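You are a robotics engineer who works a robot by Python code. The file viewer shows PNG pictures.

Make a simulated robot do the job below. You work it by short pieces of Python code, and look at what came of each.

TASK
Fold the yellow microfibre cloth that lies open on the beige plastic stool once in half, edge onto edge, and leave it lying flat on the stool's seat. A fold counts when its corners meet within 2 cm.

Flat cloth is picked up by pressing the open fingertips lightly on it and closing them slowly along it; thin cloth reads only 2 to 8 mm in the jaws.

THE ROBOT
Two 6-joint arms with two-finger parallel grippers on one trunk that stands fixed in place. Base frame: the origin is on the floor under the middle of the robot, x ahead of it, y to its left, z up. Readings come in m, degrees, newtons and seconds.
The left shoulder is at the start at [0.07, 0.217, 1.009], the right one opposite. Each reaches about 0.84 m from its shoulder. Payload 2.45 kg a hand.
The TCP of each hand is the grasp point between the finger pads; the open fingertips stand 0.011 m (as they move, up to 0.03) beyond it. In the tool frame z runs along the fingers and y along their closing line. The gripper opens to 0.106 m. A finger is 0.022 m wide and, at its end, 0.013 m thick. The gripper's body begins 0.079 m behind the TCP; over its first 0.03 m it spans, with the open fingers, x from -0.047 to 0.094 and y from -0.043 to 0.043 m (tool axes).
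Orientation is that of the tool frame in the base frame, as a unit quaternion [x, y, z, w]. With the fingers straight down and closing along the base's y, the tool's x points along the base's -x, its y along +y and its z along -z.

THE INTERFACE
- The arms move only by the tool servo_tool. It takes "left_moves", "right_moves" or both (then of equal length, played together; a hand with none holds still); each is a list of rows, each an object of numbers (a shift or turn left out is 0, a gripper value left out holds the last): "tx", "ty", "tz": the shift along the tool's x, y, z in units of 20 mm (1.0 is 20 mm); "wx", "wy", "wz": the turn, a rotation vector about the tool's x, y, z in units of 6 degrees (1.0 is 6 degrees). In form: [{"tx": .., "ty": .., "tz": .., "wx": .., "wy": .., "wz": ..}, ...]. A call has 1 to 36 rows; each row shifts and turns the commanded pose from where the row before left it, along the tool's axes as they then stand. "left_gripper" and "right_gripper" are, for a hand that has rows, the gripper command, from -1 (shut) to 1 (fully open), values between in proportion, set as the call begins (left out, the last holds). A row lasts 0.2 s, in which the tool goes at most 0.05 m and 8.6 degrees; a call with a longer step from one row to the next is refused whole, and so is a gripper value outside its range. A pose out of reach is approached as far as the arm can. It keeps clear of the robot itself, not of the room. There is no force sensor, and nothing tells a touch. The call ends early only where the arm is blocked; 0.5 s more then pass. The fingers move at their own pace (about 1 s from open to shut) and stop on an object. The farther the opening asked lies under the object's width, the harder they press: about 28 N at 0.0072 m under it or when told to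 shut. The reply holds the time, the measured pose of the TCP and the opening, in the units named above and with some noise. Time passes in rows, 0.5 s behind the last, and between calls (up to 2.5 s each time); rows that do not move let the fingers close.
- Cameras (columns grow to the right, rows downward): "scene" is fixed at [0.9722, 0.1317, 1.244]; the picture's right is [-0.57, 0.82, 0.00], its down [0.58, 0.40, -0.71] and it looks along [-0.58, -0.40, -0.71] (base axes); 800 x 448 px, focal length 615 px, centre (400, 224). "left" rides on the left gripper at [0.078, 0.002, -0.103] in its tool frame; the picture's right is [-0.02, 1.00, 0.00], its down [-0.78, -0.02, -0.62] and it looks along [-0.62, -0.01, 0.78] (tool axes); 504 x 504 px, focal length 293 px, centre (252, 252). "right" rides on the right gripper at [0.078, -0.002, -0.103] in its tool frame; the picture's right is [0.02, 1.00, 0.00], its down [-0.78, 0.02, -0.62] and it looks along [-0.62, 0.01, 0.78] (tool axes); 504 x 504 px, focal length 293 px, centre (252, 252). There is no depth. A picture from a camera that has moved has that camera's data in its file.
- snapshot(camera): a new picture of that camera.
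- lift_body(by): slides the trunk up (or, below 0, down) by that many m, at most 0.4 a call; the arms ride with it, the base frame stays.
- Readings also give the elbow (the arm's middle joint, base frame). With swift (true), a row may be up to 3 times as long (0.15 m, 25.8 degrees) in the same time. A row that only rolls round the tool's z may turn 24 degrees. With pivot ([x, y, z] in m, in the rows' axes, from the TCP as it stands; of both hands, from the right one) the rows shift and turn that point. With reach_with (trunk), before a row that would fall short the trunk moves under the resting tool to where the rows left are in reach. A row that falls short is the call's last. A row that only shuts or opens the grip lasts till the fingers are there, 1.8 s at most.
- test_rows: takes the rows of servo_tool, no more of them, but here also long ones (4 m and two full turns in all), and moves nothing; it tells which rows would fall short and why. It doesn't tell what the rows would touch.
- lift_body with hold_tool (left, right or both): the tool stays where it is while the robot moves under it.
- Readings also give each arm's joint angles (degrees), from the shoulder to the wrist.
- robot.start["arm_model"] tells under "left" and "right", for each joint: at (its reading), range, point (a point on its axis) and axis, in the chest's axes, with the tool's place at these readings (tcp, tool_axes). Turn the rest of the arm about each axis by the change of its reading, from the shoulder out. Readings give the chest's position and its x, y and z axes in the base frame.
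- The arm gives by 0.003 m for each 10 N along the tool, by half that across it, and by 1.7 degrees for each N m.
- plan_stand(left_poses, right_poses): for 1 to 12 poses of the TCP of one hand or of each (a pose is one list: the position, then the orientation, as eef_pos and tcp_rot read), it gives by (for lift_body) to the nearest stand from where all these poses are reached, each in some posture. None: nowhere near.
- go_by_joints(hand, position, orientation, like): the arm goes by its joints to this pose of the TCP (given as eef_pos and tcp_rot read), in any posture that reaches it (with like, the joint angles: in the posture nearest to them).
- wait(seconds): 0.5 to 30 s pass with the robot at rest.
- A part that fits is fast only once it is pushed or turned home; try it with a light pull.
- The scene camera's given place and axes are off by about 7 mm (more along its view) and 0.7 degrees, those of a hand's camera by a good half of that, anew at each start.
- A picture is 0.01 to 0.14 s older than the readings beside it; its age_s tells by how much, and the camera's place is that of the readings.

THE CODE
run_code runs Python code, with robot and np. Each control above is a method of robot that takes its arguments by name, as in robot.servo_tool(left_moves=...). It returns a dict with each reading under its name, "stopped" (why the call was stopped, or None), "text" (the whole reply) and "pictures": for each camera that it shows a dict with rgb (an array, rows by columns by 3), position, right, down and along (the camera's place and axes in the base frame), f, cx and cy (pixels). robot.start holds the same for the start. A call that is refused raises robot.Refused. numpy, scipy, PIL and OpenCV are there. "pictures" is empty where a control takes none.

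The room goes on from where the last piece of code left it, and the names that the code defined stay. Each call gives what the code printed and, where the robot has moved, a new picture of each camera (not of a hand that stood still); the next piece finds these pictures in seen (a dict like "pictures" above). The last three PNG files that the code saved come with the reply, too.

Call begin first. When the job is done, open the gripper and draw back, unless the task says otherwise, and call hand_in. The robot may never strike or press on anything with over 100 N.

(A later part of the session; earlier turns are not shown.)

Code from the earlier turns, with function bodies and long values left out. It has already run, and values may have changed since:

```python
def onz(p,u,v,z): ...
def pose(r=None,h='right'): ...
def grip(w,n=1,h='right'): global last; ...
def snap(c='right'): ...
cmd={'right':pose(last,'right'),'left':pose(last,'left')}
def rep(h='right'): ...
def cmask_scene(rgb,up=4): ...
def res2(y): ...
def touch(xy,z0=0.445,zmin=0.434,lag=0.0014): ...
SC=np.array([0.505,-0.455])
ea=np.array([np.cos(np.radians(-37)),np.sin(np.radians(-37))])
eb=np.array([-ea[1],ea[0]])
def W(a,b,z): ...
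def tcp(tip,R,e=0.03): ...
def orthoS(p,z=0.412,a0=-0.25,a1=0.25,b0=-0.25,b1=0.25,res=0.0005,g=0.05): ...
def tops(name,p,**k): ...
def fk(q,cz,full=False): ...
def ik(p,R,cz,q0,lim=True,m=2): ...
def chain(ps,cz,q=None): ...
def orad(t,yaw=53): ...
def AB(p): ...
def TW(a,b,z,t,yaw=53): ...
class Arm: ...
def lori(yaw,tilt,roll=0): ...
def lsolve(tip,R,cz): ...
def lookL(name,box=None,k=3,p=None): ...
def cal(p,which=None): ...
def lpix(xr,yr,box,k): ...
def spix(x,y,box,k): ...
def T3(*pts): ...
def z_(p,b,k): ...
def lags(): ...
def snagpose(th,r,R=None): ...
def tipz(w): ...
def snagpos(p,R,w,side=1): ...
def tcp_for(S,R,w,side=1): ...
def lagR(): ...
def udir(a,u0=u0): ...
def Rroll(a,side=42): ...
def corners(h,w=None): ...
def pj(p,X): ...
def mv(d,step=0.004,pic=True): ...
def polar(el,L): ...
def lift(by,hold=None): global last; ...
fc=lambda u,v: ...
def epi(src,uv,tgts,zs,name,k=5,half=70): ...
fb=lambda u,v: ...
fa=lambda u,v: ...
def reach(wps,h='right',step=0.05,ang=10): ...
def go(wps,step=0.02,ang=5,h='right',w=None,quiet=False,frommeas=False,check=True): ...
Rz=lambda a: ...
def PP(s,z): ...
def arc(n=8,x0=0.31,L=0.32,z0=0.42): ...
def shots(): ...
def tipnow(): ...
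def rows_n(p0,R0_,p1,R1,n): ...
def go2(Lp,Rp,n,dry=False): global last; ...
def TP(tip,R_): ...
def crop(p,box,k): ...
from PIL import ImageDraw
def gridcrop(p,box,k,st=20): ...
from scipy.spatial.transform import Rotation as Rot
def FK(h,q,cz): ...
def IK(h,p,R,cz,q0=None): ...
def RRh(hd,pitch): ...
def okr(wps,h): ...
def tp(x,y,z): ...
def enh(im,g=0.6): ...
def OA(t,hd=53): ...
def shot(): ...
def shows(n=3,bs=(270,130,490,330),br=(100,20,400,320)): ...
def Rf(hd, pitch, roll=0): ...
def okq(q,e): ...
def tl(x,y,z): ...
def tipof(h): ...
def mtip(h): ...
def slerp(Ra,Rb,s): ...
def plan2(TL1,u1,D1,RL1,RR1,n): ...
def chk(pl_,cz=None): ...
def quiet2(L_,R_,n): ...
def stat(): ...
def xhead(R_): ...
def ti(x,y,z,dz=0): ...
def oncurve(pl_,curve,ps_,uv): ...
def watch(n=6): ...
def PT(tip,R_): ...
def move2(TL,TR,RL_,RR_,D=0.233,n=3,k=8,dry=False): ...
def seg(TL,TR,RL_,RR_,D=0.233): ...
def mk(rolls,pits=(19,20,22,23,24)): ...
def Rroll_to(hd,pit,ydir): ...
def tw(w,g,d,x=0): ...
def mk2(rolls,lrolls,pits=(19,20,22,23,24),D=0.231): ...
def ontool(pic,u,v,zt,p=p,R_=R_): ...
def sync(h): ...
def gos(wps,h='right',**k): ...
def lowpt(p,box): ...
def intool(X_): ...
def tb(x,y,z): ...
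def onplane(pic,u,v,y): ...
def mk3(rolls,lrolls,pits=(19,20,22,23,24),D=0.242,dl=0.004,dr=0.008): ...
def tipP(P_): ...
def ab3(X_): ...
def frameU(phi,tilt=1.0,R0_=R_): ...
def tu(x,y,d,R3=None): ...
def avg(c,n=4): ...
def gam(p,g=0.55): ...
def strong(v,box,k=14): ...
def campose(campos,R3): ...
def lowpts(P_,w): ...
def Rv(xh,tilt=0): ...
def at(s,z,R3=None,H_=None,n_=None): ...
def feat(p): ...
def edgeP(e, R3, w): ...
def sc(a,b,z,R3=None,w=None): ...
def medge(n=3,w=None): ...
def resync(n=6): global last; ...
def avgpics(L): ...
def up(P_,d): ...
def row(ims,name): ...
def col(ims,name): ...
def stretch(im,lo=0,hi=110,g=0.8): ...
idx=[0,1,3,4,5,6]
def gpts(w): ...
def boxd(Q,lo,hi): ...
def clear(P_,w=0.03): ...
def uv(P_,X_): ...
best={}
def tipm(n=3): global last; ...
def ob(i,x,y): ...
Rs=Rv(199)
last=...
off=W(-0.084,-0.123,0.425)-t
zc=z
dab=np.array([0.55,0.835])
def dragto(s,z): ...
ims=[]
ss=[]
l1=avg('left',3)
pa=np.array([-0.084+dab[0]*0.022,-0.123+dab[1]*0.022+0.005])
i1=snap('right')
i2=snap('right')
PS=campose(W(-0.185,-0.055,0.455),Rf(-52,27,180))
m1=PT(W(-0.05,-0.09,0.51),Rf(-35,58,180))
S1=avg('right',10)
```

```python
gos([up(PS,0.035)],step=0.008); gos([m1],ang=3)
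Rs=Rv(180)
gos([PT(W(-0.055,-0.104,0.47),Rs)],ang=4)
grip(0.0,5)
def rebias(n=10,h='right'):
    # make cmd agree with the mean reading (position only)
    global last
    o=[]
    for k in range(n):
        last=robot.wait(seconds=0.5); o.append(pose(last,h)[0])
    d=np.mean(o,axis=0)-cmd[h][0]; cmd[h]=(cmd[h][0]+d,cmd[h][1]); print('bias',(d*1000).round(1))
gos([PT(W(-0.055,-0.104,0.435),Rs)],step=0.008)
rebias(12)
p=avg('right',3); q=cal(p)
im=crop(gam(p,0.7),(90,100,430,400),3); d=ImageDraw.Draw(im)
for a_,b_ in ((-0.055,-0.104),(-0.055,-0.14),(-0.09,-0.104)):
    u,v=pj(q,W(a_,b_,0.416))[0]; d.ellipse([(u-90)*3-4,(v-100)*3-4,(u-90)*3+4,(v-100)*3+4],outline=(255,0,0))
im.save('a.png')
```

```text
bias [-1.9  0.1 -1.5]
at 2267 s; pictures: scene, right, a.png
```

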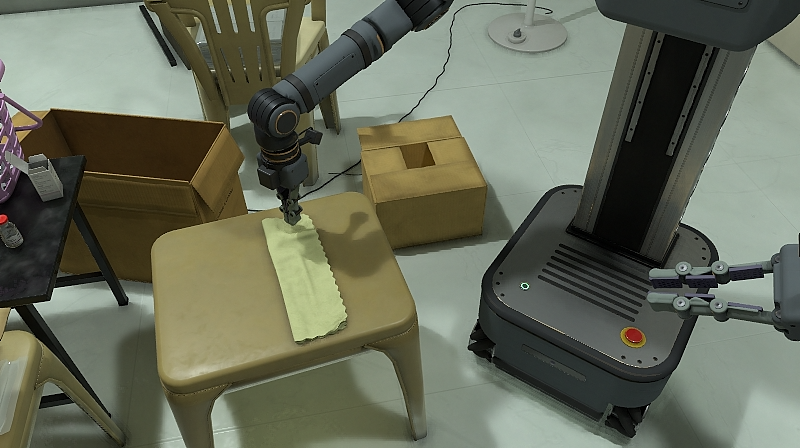

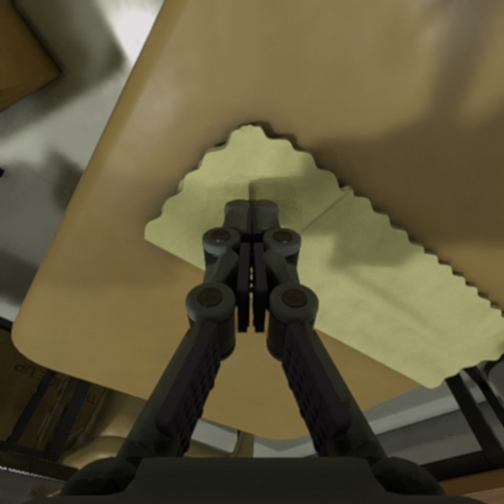

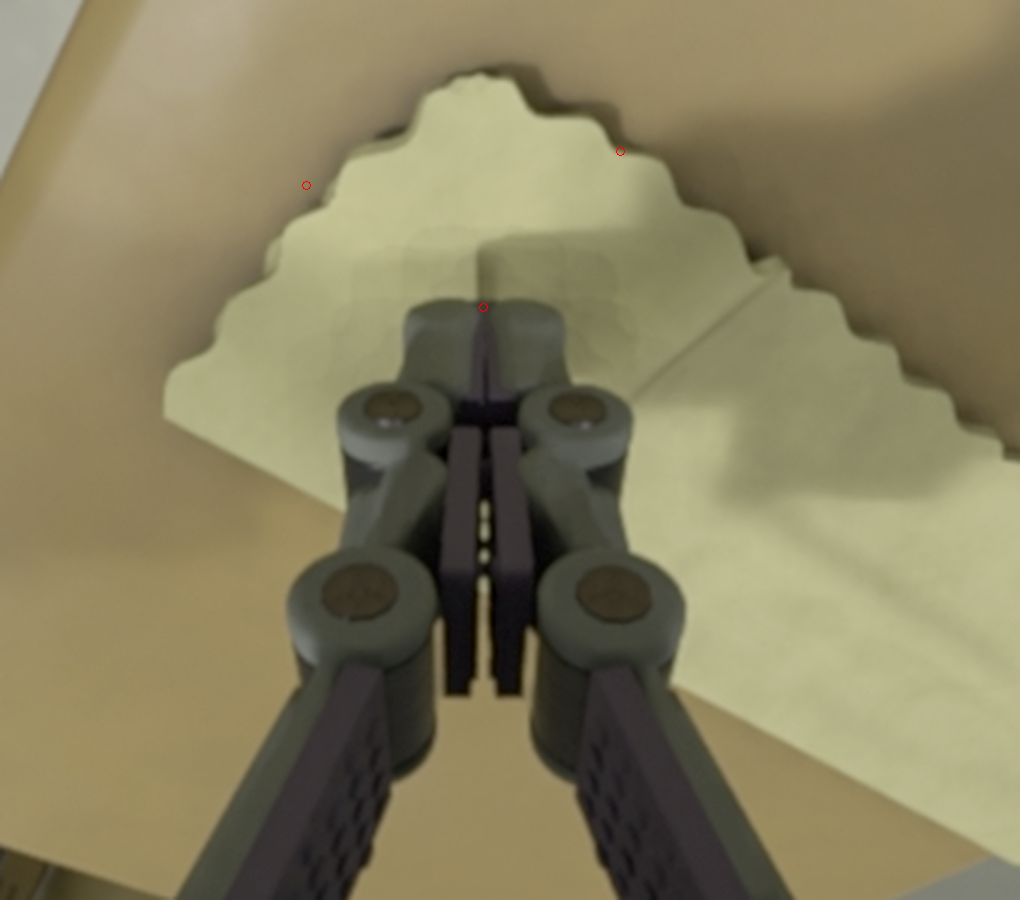

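```python
def pressat(a_,b_,z0=0.4135,zmin=0.4085,thr=0.7):
    gos([PT(W(a_,b_,z0+0.004),Rs)],step=0.003); gos([PT(W(a_,b_,z0),Rs)],step=0.001)
    z=z0
    while True:
        t=tipm(6); lag=(t[2]-z)*1000; print('%.4f %.4f lag %.2f'%(z,t[2],lag))
        if lag>thr and z<0.4115 or z-0.0008<zmin: return z
        z-=0.0008; gos([PT(W(a_,b_,z),Rs)],step=0.001)
zc=pressat(-0.055,-0.108)
ims=[avg('right',2)]
gos([PT(W(-0.057,-0.116,zc),Rs)],step=0.002); t=tipm(3); print(ab3(t),t[2]); ims.append(avg('right',2))
row([crop(gam(p,0.7),(100,120,400,340),2) for p in ims],'a.png')
```

```text
0.4135 0.4142 lag 0.70
0.4127 0.4114 lag -1.30
0.4119 0.4114 lag -0.50
0.4111 0.4130 lag 1.87
[ -56. -115.  411.] 0.41140025999836
at 2286 s; pictures: scene, right, a.png
```

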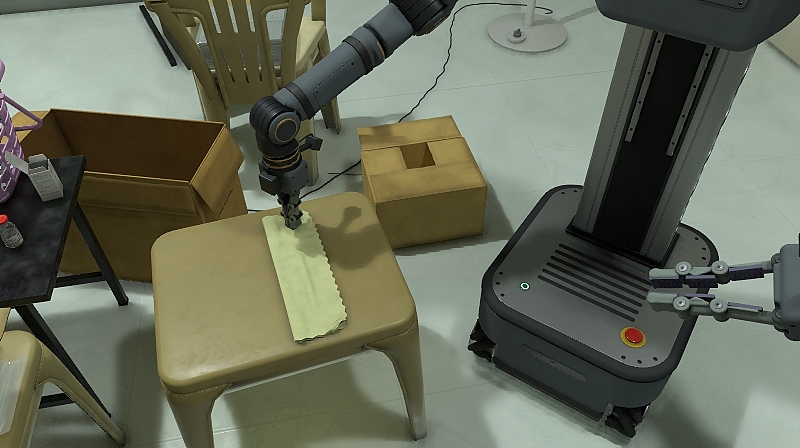

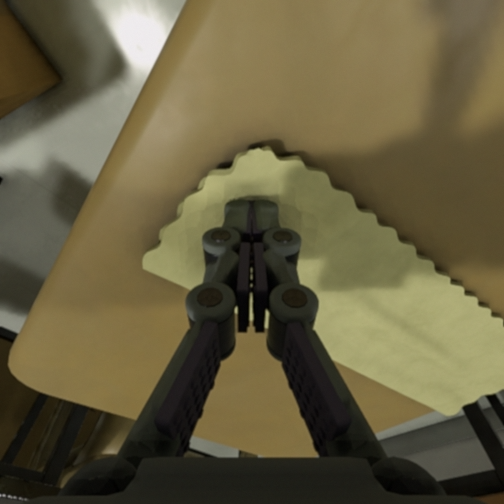

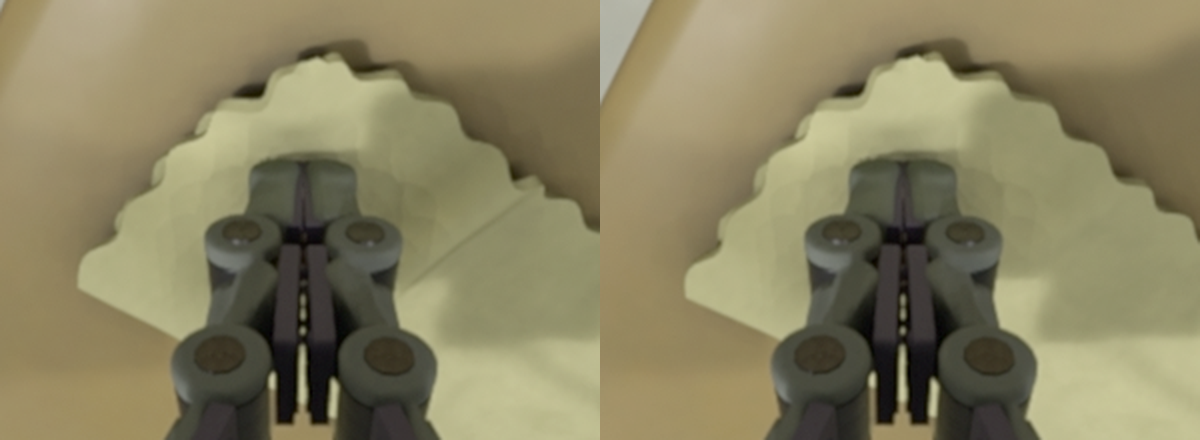

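```python
s0=avg('scene',2)
gos([PT(W(-0.063,-0.143,zc),Rs)],step=0.003); t=tipm(3); print(ab3(t),t[2]); ims=[avg('right',2)]
gos([PT(W(-0.063,-0.143,zc+0.012),Rs)],step=0.002)
gos([PT(W(-0.056,-0.07,0.445),Rs)],step=0.01); ims.append(avg('right',2)); s1=avg('scene',2)
row([crop(gam(p,0.7),(60,60,400,340),2) for p in ims],'a.png')
row([gridcrop(s0,(245,180,365,350),4),gridcrop(s1,(245,180,365,350),4)],'b.png')
```

```text
[ -64. -141.  411.] 0.41100029999759996
at 2294 s; pictures: scene, right, a.png, b.png
```

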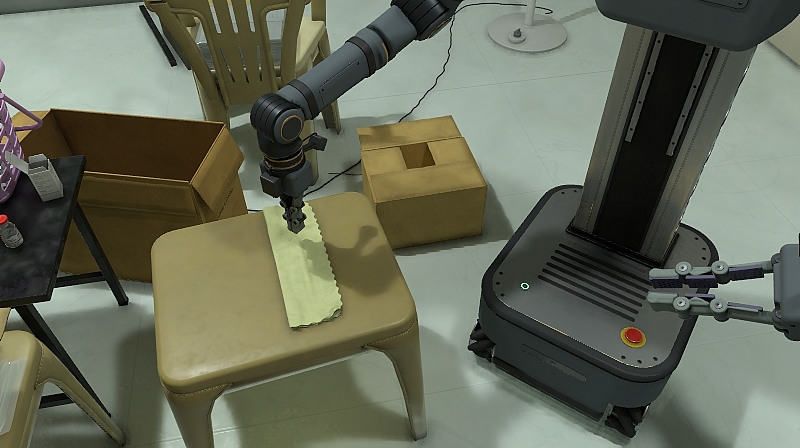

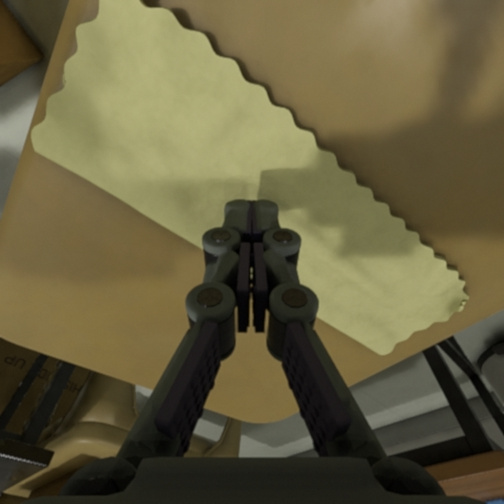

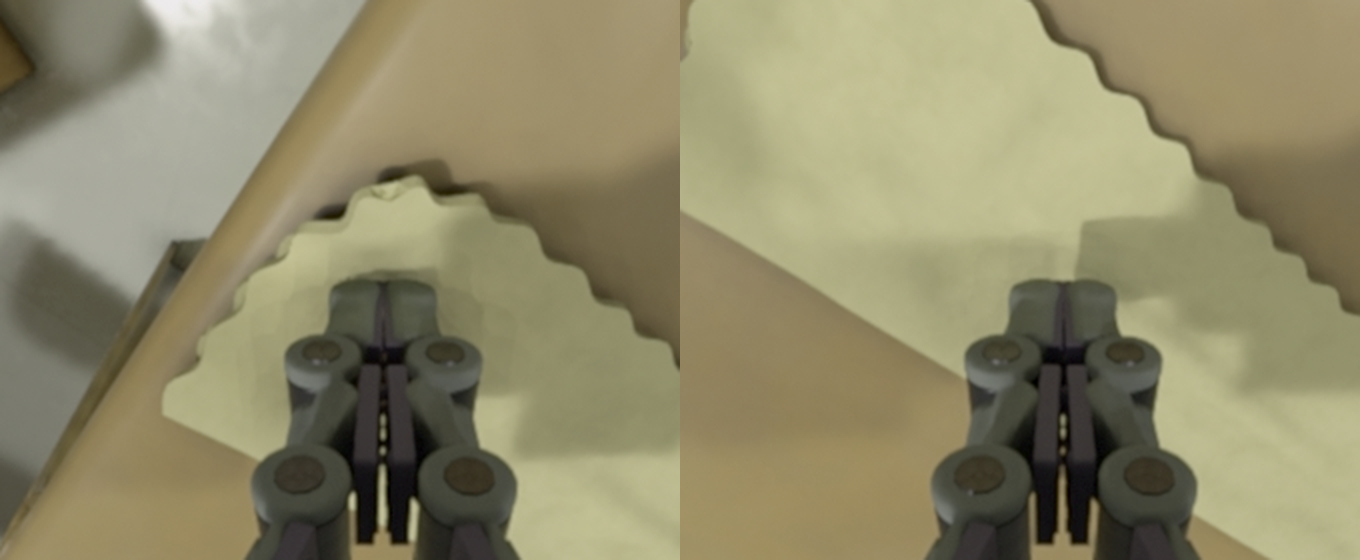

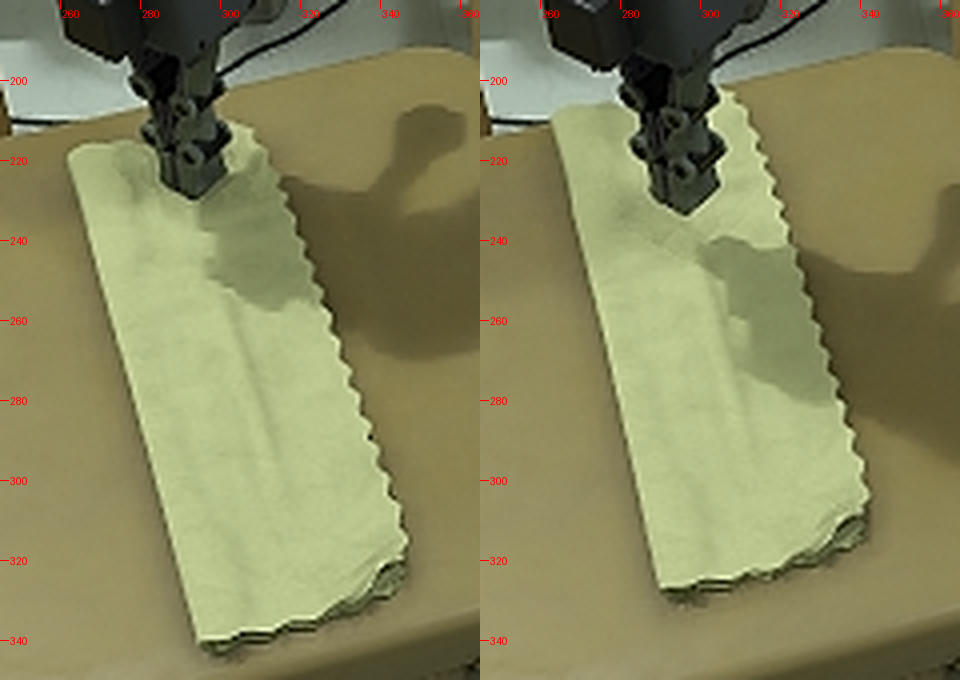

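```python
q=cal(ims[0])
for u,v in ((60+365/2,60+5/2),(60+205/2,60+245/2),(60+60/2,60+470/2)): print('seat edge',ab3(onz(q,u,v,0.395)))
print('nose',ab3(onz(q,60+390/2,60+190/2,0.42)))
gos([PT(W(-0.056,-0.085,0.425),Rs)],step=0.008); rebias(8)
gos([PT(W(-0.056,-0.085,0.415),Rs)],step=0.003); gos([PT(W(-0.056,-0.085,0.4108),Rs)],step=0.001)
zc=0.4108; t=tipm(4); print(ab3(t),t[2]); ims=[avg('right',2)]
gos([PT(W(-0.056,-0.097,zc),Rs)],step=0.003); t=tipm(3); print(ab3(t),t[2]); ims.append(avg('right',2))
row([crop(gam(p,0.7),(20,20,400,340),2) for p in ims],'a.png')
```

```text
seat edge [-109. -183.  395.]
seat edge [ -44. -184.  395.]
seat edge [  59. -185.  395.]
nose [ -90. -162.  420.]
bias [ 0.1  0.7 -0.3]
[-54. -86. 412.] 0.41240023999808
[-55. -96. 412.] 0.41186696666246675
at 2306 s; pictures: scene, right, a.png
```

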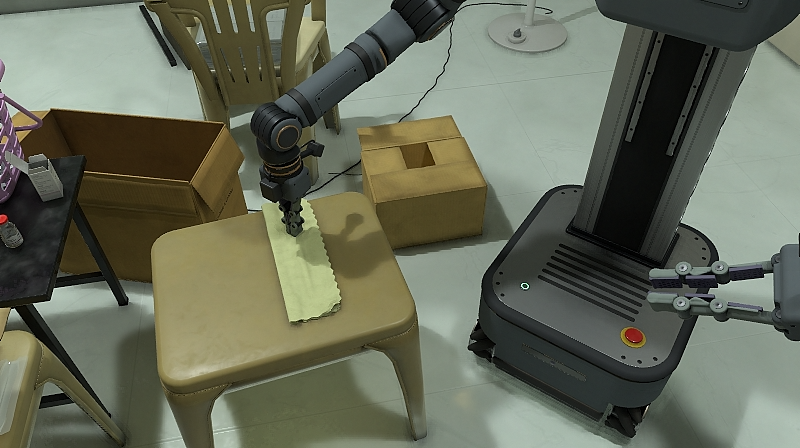

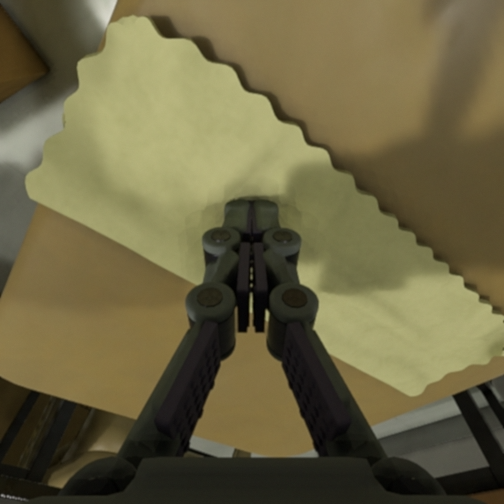

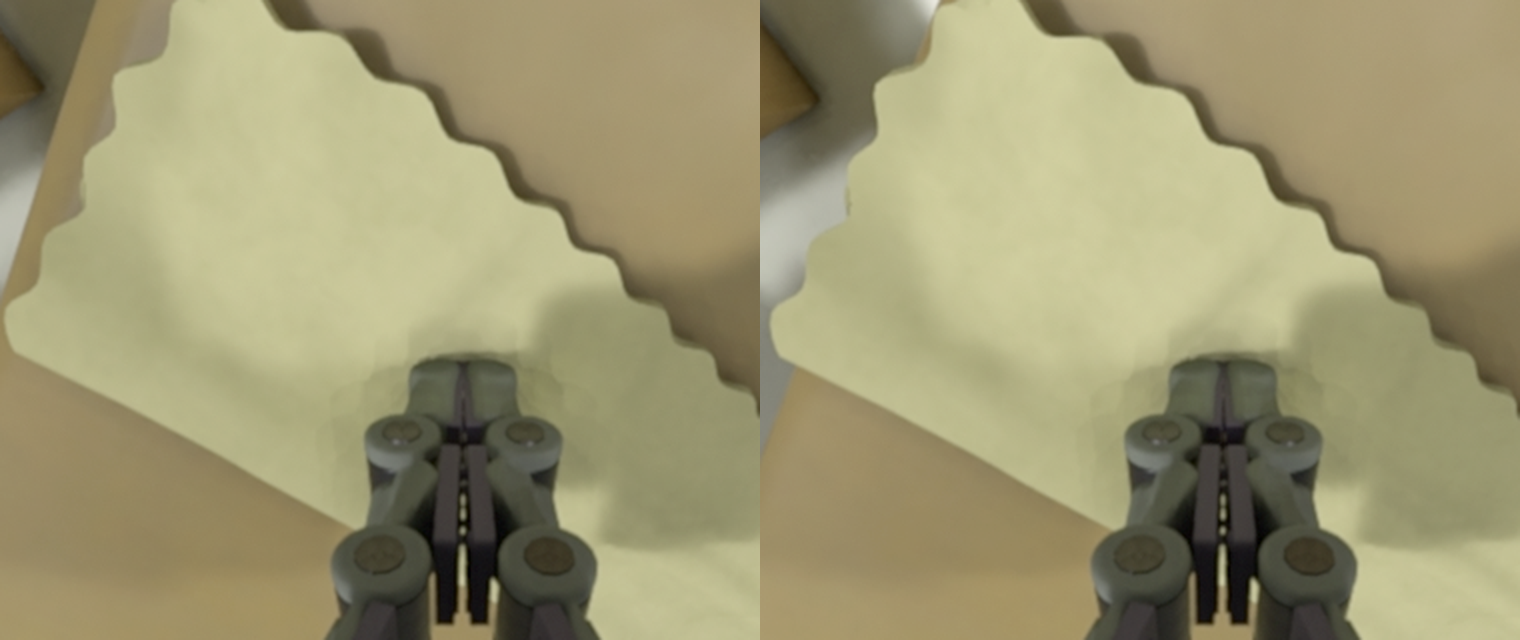

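```python
gos([PT(W(-0.056,-0.122,zc),Rs)],step=0.003); t=tipm(2); print(ab3(t),t[2]); ims=[avg('right',2)]
gos([PT(W(-0.056,-0.145,zc),Rs)],step=0.003); t=tipm(2); print(ab3(t),t[2]); ims.append(avg('right',2)); s0=avg('scene',2)
gos([PT(W(-0.056,-0.145,zc+0.008),Rs)],step=0.001); robot.wait(seconds=1); s1=avg('scene',2)
row([crop(gam(p,0.7),(20,0,400,340),2) for p in ims],'a.png')
row([gridcrop(s0,(245,180,365,350),4),gridcrop(s1,(245,180,365,350),4)],'b.png')
```

```text
[ -57. -122.  412.] 0.41240029999730005
[ -55. -145.  411.] 0.41060023999748
at 2316 s; pictures: scene, right, a.png, b.png
```

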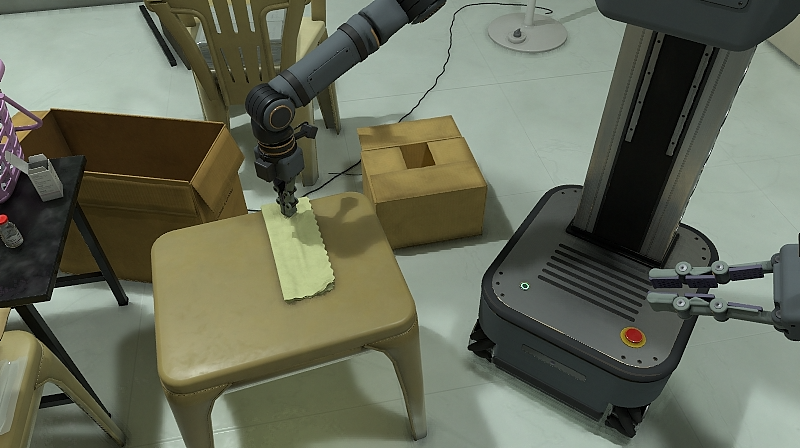

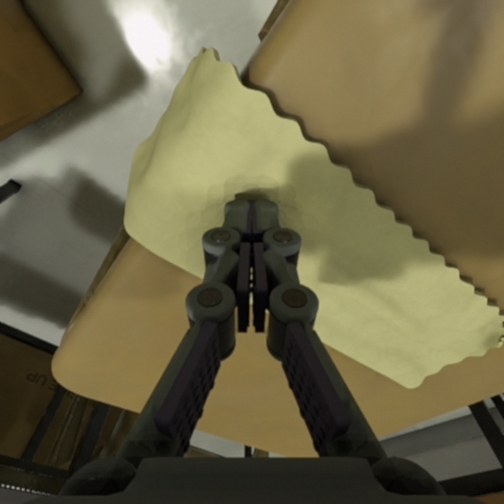

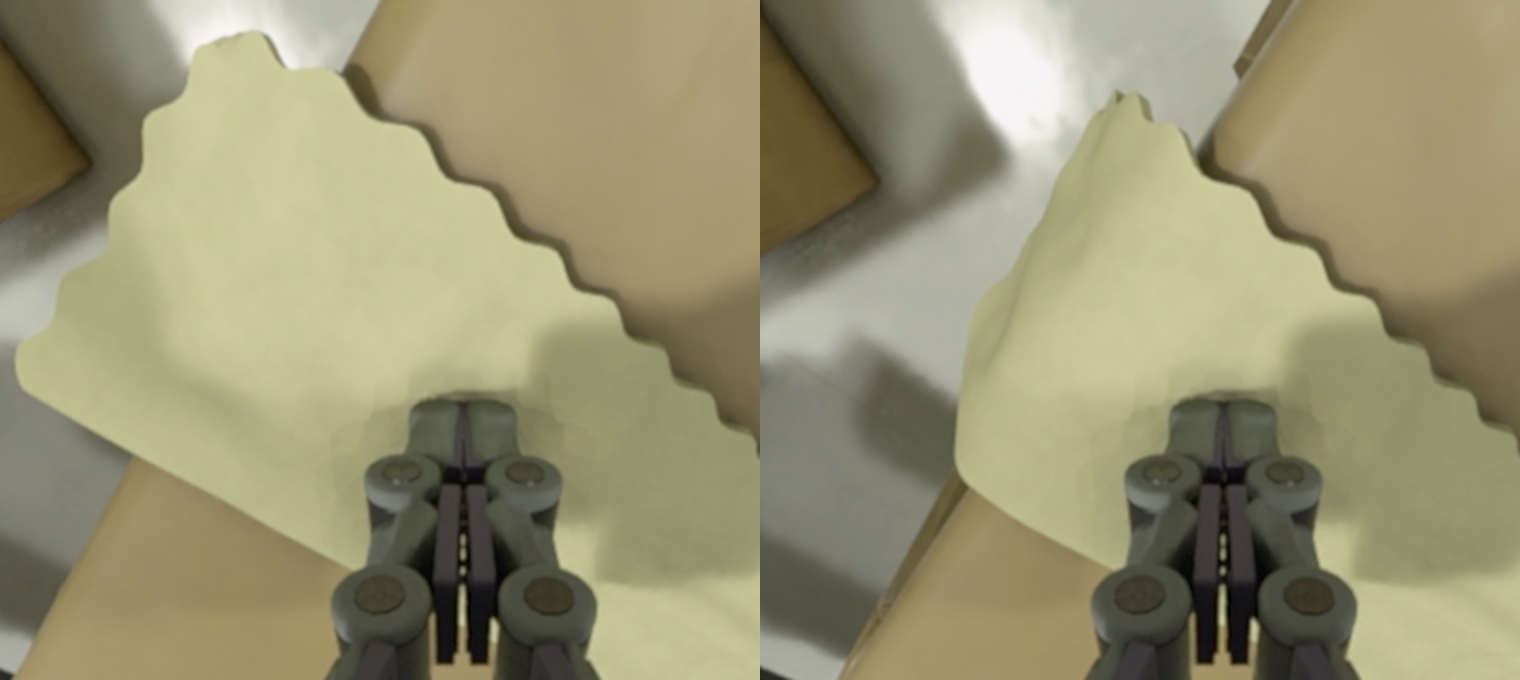

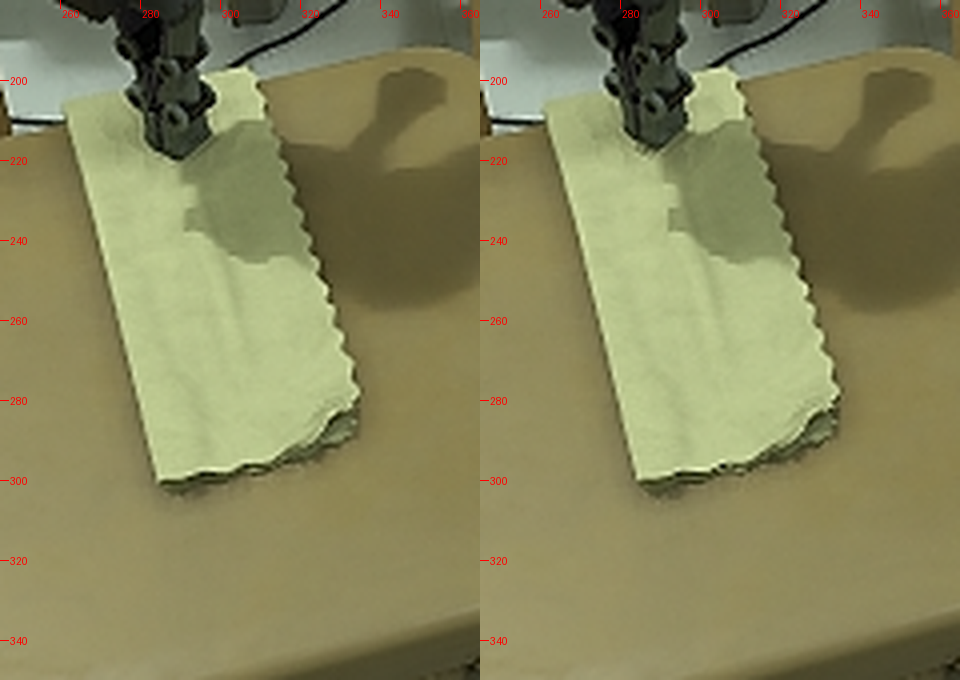

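```python
gos([PT(W(-0.056,-0.145,0.47),Rs)],step=0.01); grip(0.03,4)
def clear(P_,w=0.03,cloth=True):
    Q=P_[0]+P_[1].apply(gpts(w)); Q=np.c_[(Q[:,:2]-SC)@ea,(Q[:,:2]-SC)@eb,Q[:,2]]
    # seat: rounded box
    r=0.012; ds=boxd(Q,[-.215+r,-.186+r,0],[.215-r,.165-r,.411-r])-r
    o=[ds,boxd(Q,[-1,-1,0],[1,1,.33])]
    if cloth: o+= [boxd(Q,[-.1,-.2,0],[.012,.08,.425]),boxd(Q,[-.1,-.215,0.37],[.012,-.18,.42])]
    return min(o)
K=W(-0.088,-0.2,0.39); cur=np.array([-30,35,0,85,-80,-30,120.])
for name,c in dict(A=(-0.2,-0.225,0.40),B=(-0.2,-0.24,0.40),C=(-0.19,-0.225,0.39)).items():
    out=[]
    for hd in range(-55,-10,5):
        for pitch in range(10,46,5):
            for roll in range(100,200,10):
                P_=campose(W(*c),Rf(hd,pitch,roll)); u,v,dz=uv(P_,K)
                if dz<0 or not(90<u<414 and 45<v<180): continue
                cl=clear(P_)
                if cl<0.011: continue
                q,e,el=IK('right',P_[0],P_[1],1.006,cur)
                if okq(q,e) and q[5]<-12 and q[0]>-60: out.append((round(float(cl),3),hd,pitch,roll,int(u),int(v),q.round(0)[idx].astype(int).tolist()))
    out.sort(reverse=True); best[name]=out; print(name,len(out))
    for o in out[:6]: print(o)
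```

```text
A 0
B 0
C 0
at 2319 s; pictures: scene, right
```

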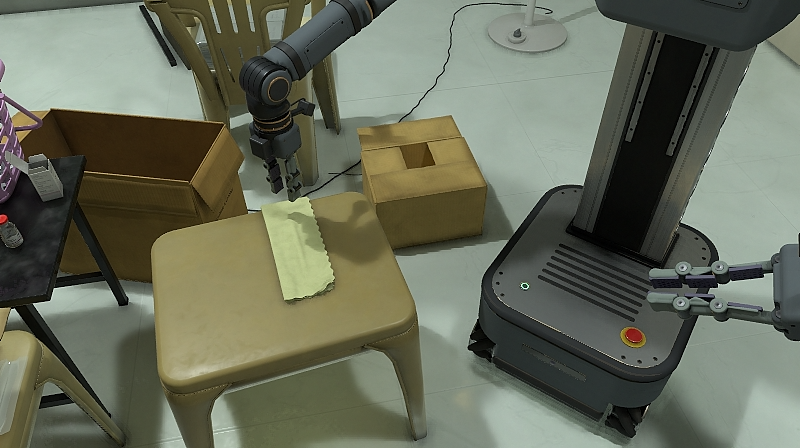

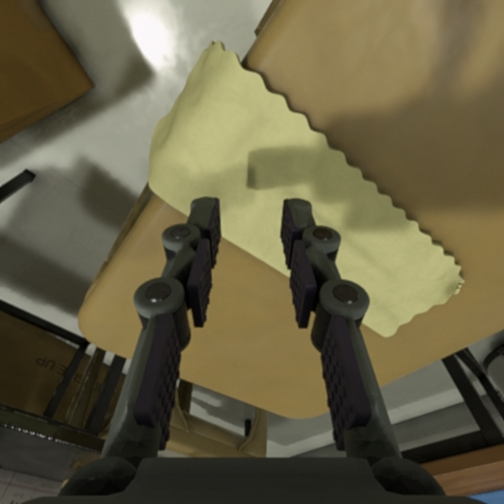

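```python
for name,c in dict(A=(-0.2,-0.235,0.405),B=(-0.26,-0.215,0.395),C=(-0.26,-0.205,0.41),D=(-0.19,-0.235,0.42)).items():
    out=[];n1=n2=0
    for hd in range(-80,-10,5):
        for pitch in range(10,66,5):
            for roll in range(60,260,10):
                P_=campose(W(*c),Rf(hd,pitch,roll)); u,v,dz=uv(P_,K)
                if dz<0 or not(70<u<434 and 40<v<180): continue
                n1+=1
                cl=clear(P_)
                if cl<0.010: continue
                n2+=1
                q,e,el=IK('right',P_[0],P_[1],1.006,cur)
                if okq(q,e) and q[5]<-12 and q[0]>-60: out.append((round(float(cl),3),hd,pitch,roll,int(u),int(v),q.round(0)[idx].astype(int).tolist()))
    out.sort(reverse=True); best[name]=out; print(name,n1,n2,len(out))
    for o in out[:6]: print(o)
```

```text
A 538 6 0
B 550 154 23
(0.021, -35, 10, 180, 268, 82, [-35, 25, 66, -118, -47, 167])
(0.018, -25, 10, 170, 200, 71, [-35, 26, 65, -132, -46, 165])
(0.018, -30, 10, 170, 230, 78, [-35, 25, 66, -125, -46, 160])
(0.018, -35, 10, 170, 259, 84, [-35, 24, 67, -118, -47, 155])
(0.018, -40, 10, 180, 298, 83, [-35, 25, 67, -112, -48, 162])
(0.017, -40, 10, 170, 288, 91, [-34, 24, 68, -112, -48, 150])
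C 690 236 73
(0.03, -30, 10, 180, 218, 44, [-38, 27, 72, -120, -46, 167])
(0.026, -35, 10, 180, 249, 45, [-38, 26, 73, -114, -47, 162])
(0.026, -35, 10, 170, 245, 45, [-37, 25, 73, -114, -46, 150])
(0.022, -40, 10, 180, 280, 46, [-38, 26, 73, -107, -48, 157])
(0.022, -40, 10, 170, 276, 52, [-37, 24, 74, -107, -48, 145])
(0.021, -35, 10, 160, 242, 43, [-36, 23, 73, -115, -46, 139])
D 627 12 1
(0.011, -45, 10, 160, 432, 45, [-28, 29, 67, -98, -44, 133])
at 2319 s; pictures: none, as the robot has not moved
```

```python
PU=campose(W(-0.255,-0.213,0.398),Rf(-36,12,174)); print(clear(PU),np.round(uv(PU,K),2),IK('right',PU[0],PU[1],1.006,cur)[0].round(0))
m2=PT(W(-0.07,-0.17,0.50),Rf(-42,55,175))
gos([up(cmd['right'],0.015)]); gos([m2],ang=4); gos([up(PU,0.05)],ang=3); gos([PU],step=0.006); rep()
robot.wait(seconds=0.5); U1=avg('right',20)
u,v=pj(cal(U1),K)[0]; print(u,v); u=int(u);v=int(v)
crop(gam(U1,0.5),(u-70,max(v-50,0),u+70,max(v-50,0)+130),8).rotate(180).save('a.png')
```

```text
0.013754572223880894 [265.34  90.53   0.15] [ -35.   26.    0.   69. -114.  -45.  156.]
Traceback (most recent call last):
  File "code366", line 4, in <module>
    gos([up(cmd['right'],0.015)]); gos([m2],ang=4); gos([up(PU,0.05)],ang=3); gos([PU],step=0.006); rep()
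                                   ~~~^^^^^^^^^^^^
  File "code260", line 5, in gos
    try: go([wp_],h=h,quiet=True,**k)
         ~~^^^^^^^^^^^^^^^^^^^^^^^^^^
  File "code99", line 11, in go
    if 'every row is in reach' not in t: raise RuntimeError(t)
                                         ^^^^^^^^^^^^^^^^^^^^^
RuntimeError: right hand would fall short: row 12 (row 12: the arm can't take that pose from this posture; short by 0.004 m and 4.0 degrees; another posture of the arm reaches the last pose; with reach_with the robot looks for a place from which the rows are in reach)
at 2320 s; pictures: scene, right
```

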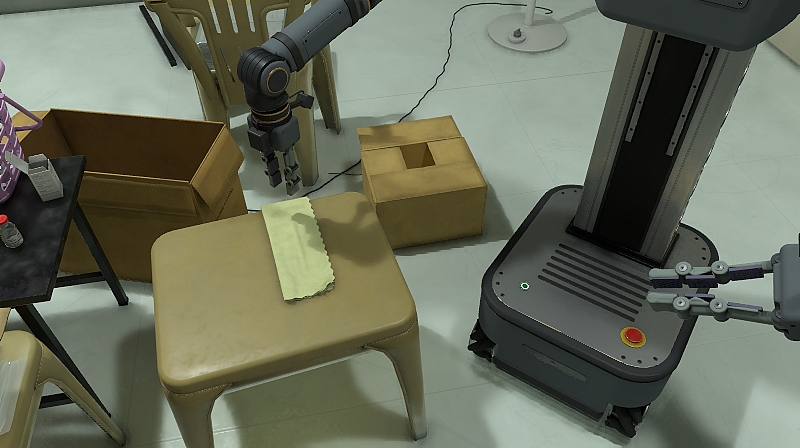

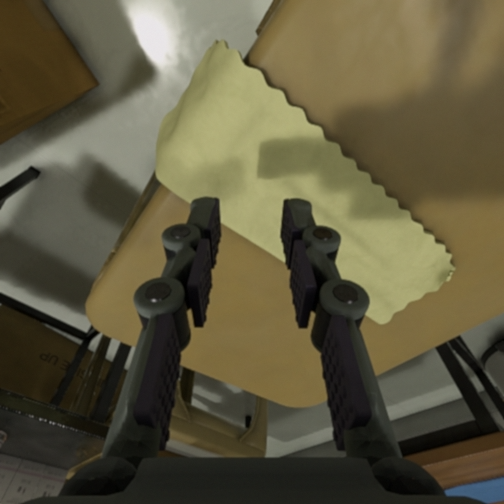

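```python
from scipy.spatial.transform import Slerp
def jpath(wps,n=8,h='right',show=True):
    q=np.array(last[h+'_joint angles'],float); cz=last['chest position'][2]; a=cmd[h]; out=[]
    for b in wps:
        sl=Slerp([0,1],Rot.concatenate([a[1],b[1]]))
        for s in np.linspace(0,1,n+1)[1:]:
            P_=(a[0]+(b[0]-a[0])*s,sl(s)); q,e,_=IK(h,P_[0],P_[1],cz,q); out.append((q,e,clear(P_)))
            if show: print(q.round(0)[idx],round(e,4),round(out[-1][2],3))
        a=b
    return out
print(last['right_joint angles'])
m2=PT(W(-0.06,-0.13,0.495),Rf(-45,55,175))
_=jpath([m2,up(PU,0.05),PU],5)
print(reach([m2,up(PU,0.05),PU],step=0.02,ang=4))
```

```text
[-9.0, 55.1, 0.0, 79.0, 56.7, -74.7, -9.0]
[-18.  59.  85.  57. -64.   5.] 0.0 0.058
[-26.  63.  92.  53. -54.  23.] 0.0 0.057
[-32.  65.  98.  41. -48.  43.] 0.0 0.058
[-35.  63. 102.  26. -47.  62.] 0.0 0.059
[-35.  57. 104.  11. -51.  75.] 0.0 0.061
[-42.  55. 105.  -8. -46.  88.] 0.0 0.058
[-46.  50. 104. -29. -43. 100.] 0.0 0.057
[-47.  44. 100. -52. -40. 114.] 0.0 0.055
[-47.  37.  93. -77. -41. 130.] 0.0 0.041
[-45.  32.  84. -99. -46. 146.] 0.0 0.029
[ -43.   31.   81. -102.  -45.  148.] 0.0 0.024
[ -41.   29.   78. -105.  -45.  150.] 0.0 0.022
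[ -39.   28.   75. -108.  -44.  152.] 0.0 0.022
[ -37.   27.   72. -111.  -44.  154.] 0.0 0.019
[ -35.   26.   69. -114.  -45.  157.] 0.0 0.014
every row is in reach
at 2320 s; pictures: scene
```

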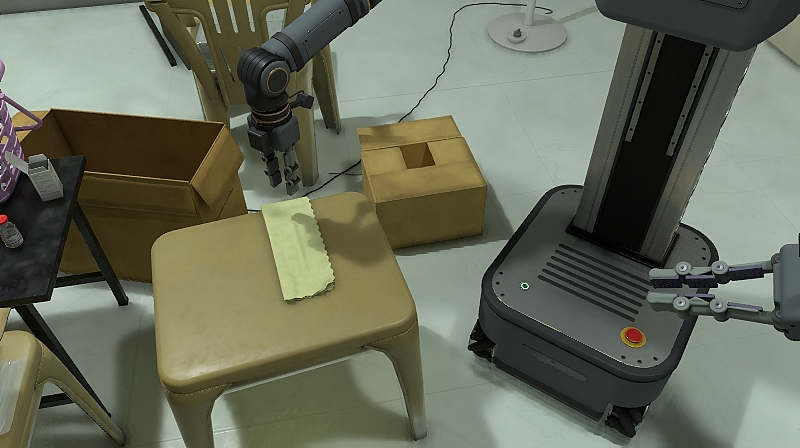

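```python
gos([m2],ang=4); gos([up(PU,0.05)],ang=3); gos([PU],step=0.006); rep()
robot.wait(seconds=0.5); U1=avg('right',20)
u,v=pj(cal(U1),K)[0]; print(u,v); u=int(u);v=int(v)
crop(gam(U1,0.5),(u-70,max(v-50,0),u+70,max(v-50,0)+130),8).rotate(180).save('a.png')
```

```text
right pos [ 0.2756 -0.5323  0.4524] err [ 1.9565 -0.1854  0.1418] rot err [-0.3 -0.3 -0.2] w 0.0301 J [-35.0, 25.4, 0.0, 68.9, -113.9, -45.1, 156.1] elb [-0.0615, -0.3433, 0.7672] chest 1.0071 stop None
261.4923568606598 84.00056189041973
at 2329 s; pictures: scene, right, a.png
```

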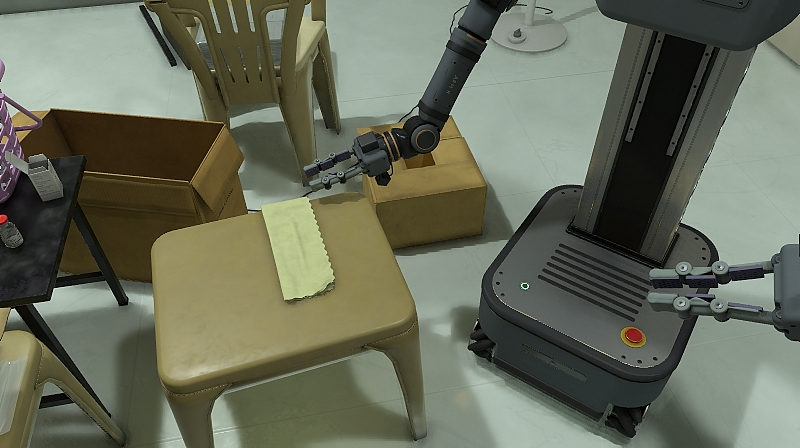

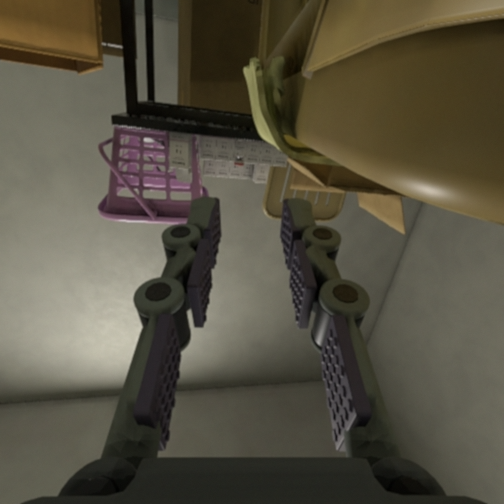

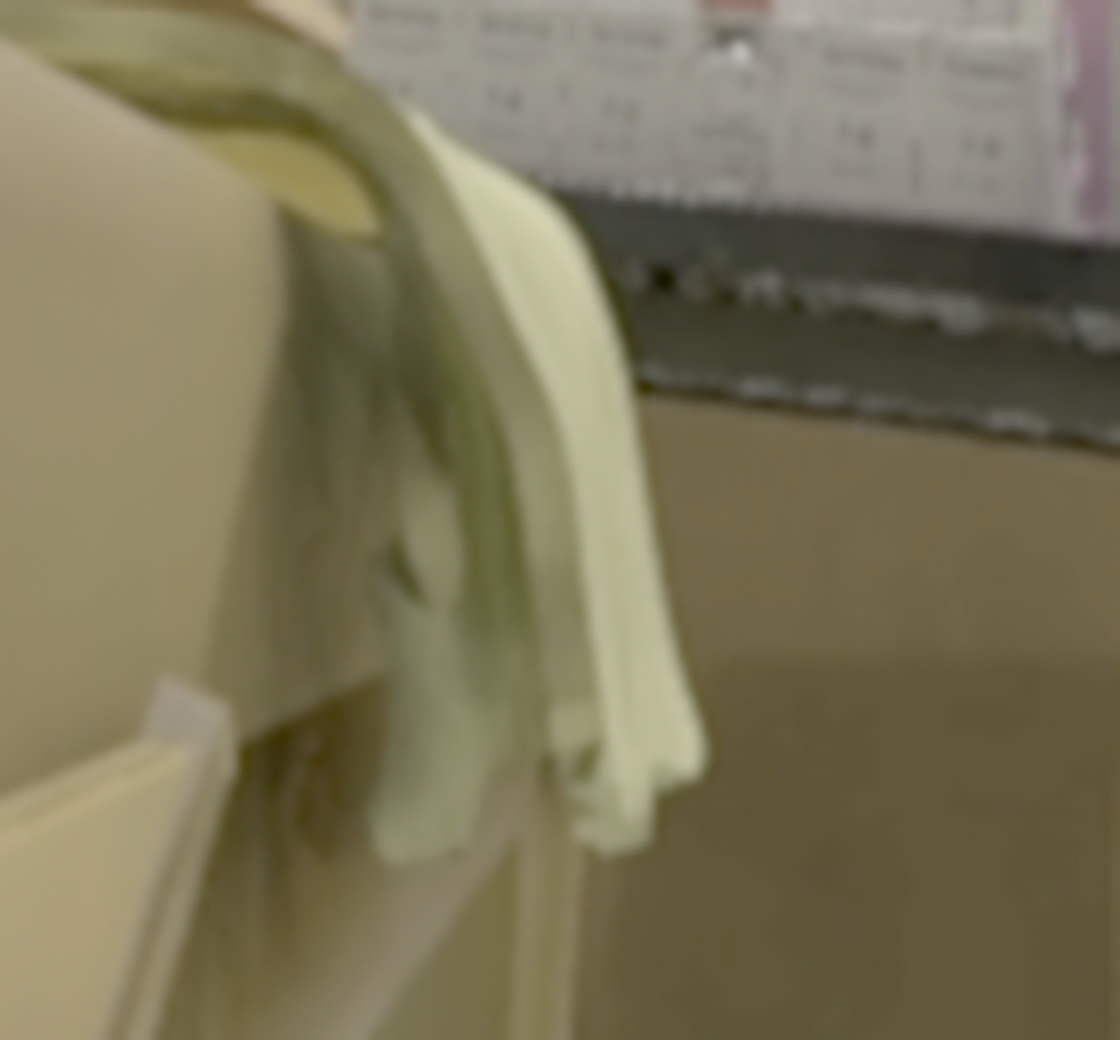

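```python
s=avg('scene',4); q=cal(s)
box=(290,110,450,230); im=crop(gam(s,0.6),box,8); d=ImageDraw.Draw(im)
P_=pose(last,'right')
for pts,c in (([[x,y,z] for x in(0.062,0.105) for y in(-.02,.02) for z in(-.085,-.135)],(255,0,0)),([[x,y,z] for x in(-0.047,0.047) for y in(-.043,.043) for z in(-.079,-.109)],(0,0,255))):
    for u,v in pj(q,P_[0]+P_[1].apply(pts)):
        x,y=(u-box[0])*8,(v-box[1])*8; d.ellipse([x-4,y-4,x+4,y+4],fill=c)
im.save('a.png')
```

```text
at 2329 s; pictures: a.png
```

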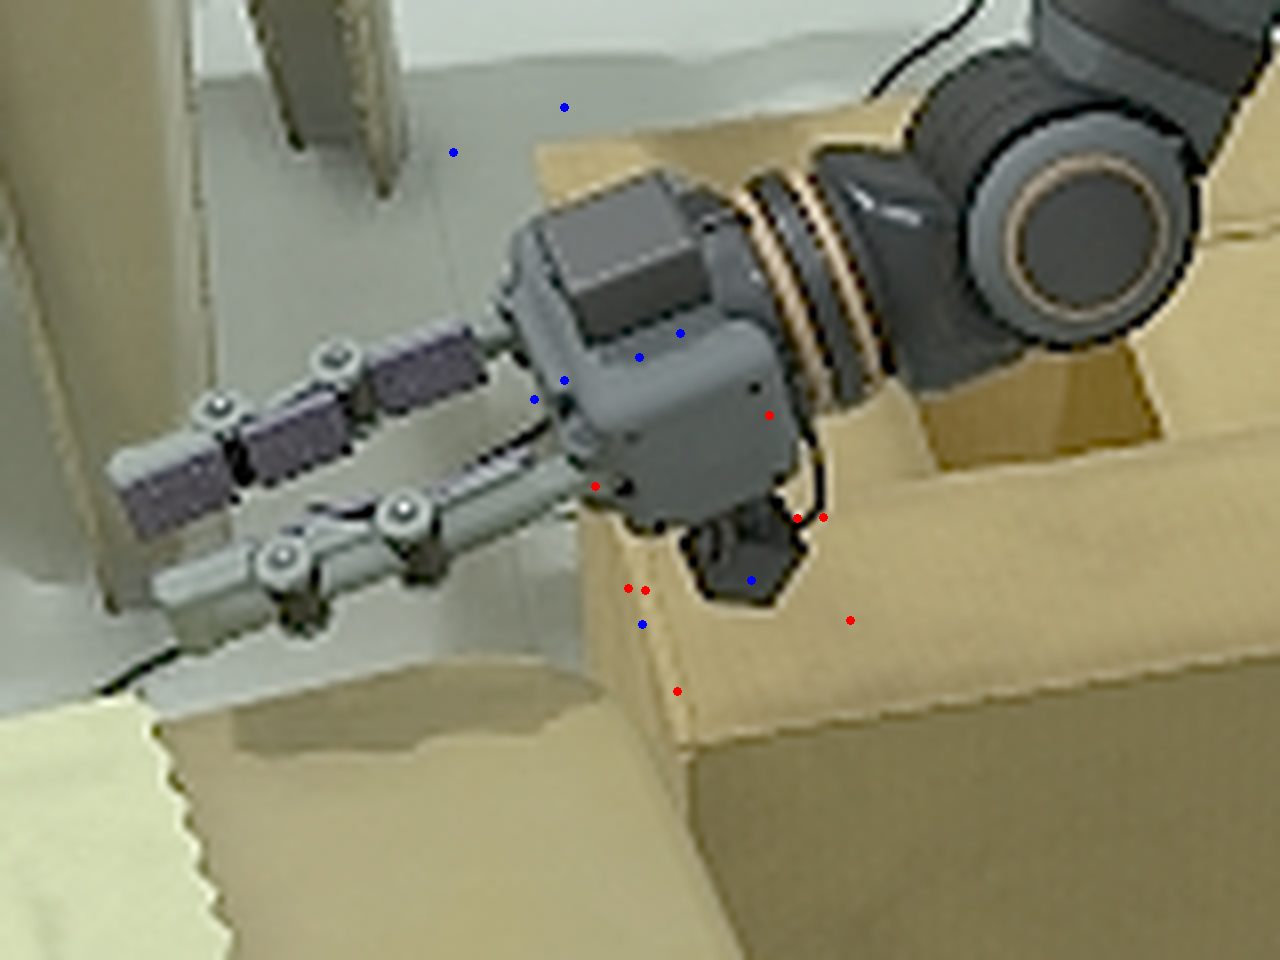

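```python
def gpts(w):
    P=[]
    for z in np.linspace(-0.079,0.03,9):
        yy=w/2+(0.013 if z>0.01 else 0.028)
        for x in(-.013,.013):
            for y in(-yy,-w/2,w/2,yy): P.append([x,y,z])
    for x in(-0.045,0,0.045):
        for y in(-.043,0,.043):
            for z in(-.079,-.109,-.14): P.append([x,y,z])
    for x in(0.05,0.075,0.1):
        for y in(-.018,0,.018):
            for z in(-.085,-.11,-.135): P.append([x,y,z])
    for z in(-.17,-.21,-.25):
        for t in range(0,360,45): P.append([0.048*np.cos(np.radians(t)),0.048*np.sin(np.radians(t)),z])
    return np.array(P)
K=W(-0.088,-0.2,0.382)
VV=[]
for c,R3 in (((-0.20,-0.218,0.398),Rf(-40,12,176)),((-0.19,-0.25,0.396),Rf(-32,12,172))):
    P_=campose(W(*c),R3); q,e,_=IK('right',P_[0],P_[1],1.007); print(clear(P_),np.round(uv(P_,K),2),q.round(0))
    if clear(P_)<0.008 or not okq(q,e): continue
    gos([P_],step=0.006,ang=2); robot.wait(seconds=0.5); VV.append(avg('right',24))
ims=[]
for L in VV:
    u,v=pj(cal(L),K)[0]; print(u,v); u=int(u);v=int(v)
    box=(u-50,0,u+50,130); print(box); ims.append(crop(gam(L,0.5),box,7).rotate(180))
row(ims,'a.png')
```

```text
0.006725498650480388 [324.67  57.43   0.09] [ -27.   28.    0.   62. -109.  -42.  158.]
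0.0022246318865011827 [376.25  79.06   0.09] [ -25.   31.    0.   54. -127.  -41.  171.]
Traceback (most recent call last):
  File "code370", line 27, in <module>
    row(ims,'a.png')
    ~~~^^^^^^^^^^^^^
  File "code331", line 3, in row
    Wd=sum(i.width for i in ims); H=max(i.height for i in ims)
                                    ~~~^^^^^^^^^^^^^^^^^^^^^^^
ValueError: max() iterable argument is empty
at 2329 s; pictures: none, as the robot has not moved
```

```python
def bestpose(c,hds,pts,rolls,cl0=0.009,vmin=35):
    out=[]
    for hd in hds:
        for pitch in pts:
            for roll in rolls:
                P_=campose(W(*c),Rf(hd,pitch,roll)); u,v,dz=uv(P_,K)
                if dz<0 or not(70<u<434 and vmin<v<180): continue
                cl=clear(P_)
                if cl<cl0: continue
                q,e,el=IK('right',P_[0],P_[1],last['chest position'][2])
                if okq(q,e) and q[5]<-12 and q[0]>-60: out.append((round(float(cl),4),hd,pitch,roll,int(u),int(v),q.round(0)[idx].astype(int).tolist()))
    out.sort(reverse=True); return out
for c in ((-0.20,-0.22,0.396),(-0.21,-0.22,0.39),(-0.19,-0.25,0.39),(-0.19,-0.235,0.392)):
    o=bestpose(c,range(-60,-25,4),range(0,16,2),range(160,200,5)); best[c]=o; print(c,len(o))
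    for x in o[:3]: print('  ',x)
```

```text
(-0.2, -0.22, 0.396) 25
   (0.0134, -44, 10, 180, 362, 43, [-26, 27, 60, -107, -45, 161])
   (0.0126, -48, 10, 180, 390, 42, [-26, 27, 60, -101, -46, 157])
   (0.0123, -48, 12, 180, 386, 58, [-26, 28, 61, -99, -44, 155])
(-0.21, -0.22, 0.39) 18
   (0.0139, -48, 8, 185, 387, 40, [-26, 26, 58, -105, -50, 165])
   (0.0134, -48, 10, 185, 385, 55, [-26, 26, 59, -103, -47, 164])
   (0.0131, -52, 12, 185, 412, 67, [-26, 27, 60, -96, -47, 159])
(-0.19, -0.25, 0.39) 6
   (0.0141, -36, 0, 165, 422, 45, [-20, 26, 45, -130, -57, 164])
   (0.0124, -32, 2, 165, 388, 50, [-21, 27, 45, -134, -55, 167])
   (0.0124, -36, 2, 165, 414, 59, [-21, 26, 46, -128, -54, 164])
(-0.19, -0.235, 0.392) 8
   (0.0172, -44, 8, 180, 427, 41, [-23, 28, 54, -112, -47, 166])
   (0.0137, -44, 6, 175, 425, 44, [-23, 27, 53, -113, -49, 162])
   (0.0134, -44, 10, 180, 422, 56, [-24, 28, 55, -110, -45, 165])
at 2329 s; pictures: none, as the robot has not moved
```

```python
VV=[]
for c,R3 in (((-0.21,-0.22,0.39),Rf(-48,10,185)),((-0.19,-0.235,0.392),Rf(-44,10,180))):
    P_=campose(W(*c),R3)
    print(min(o[2] for o in jpath([P_],6,show=False)))
    gos([P_],step=0.006,ang=2); robot.wait(seconds=0.5); VV.append(avg('right',24))
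ims=[]
for L in VV:
    u,v=pj(cal(L),K)[0]; print(u,v); u=int(u);v=int(v)
    box=(u-50,0,u+50,140); print(box); ims.append(crop(gam(L,0.5),box,7).rotate(180))
row(ims,'a.png')
```

```text
0.006456419528532709
0.01339357103210384
395.71140425836234 41.88007421390182
(345, 0, 445, 140)
452.87065651754847 38.62734346835171
(402, 0, 502, 140)
at 2334 s; pictures: scene, right, a.png
```

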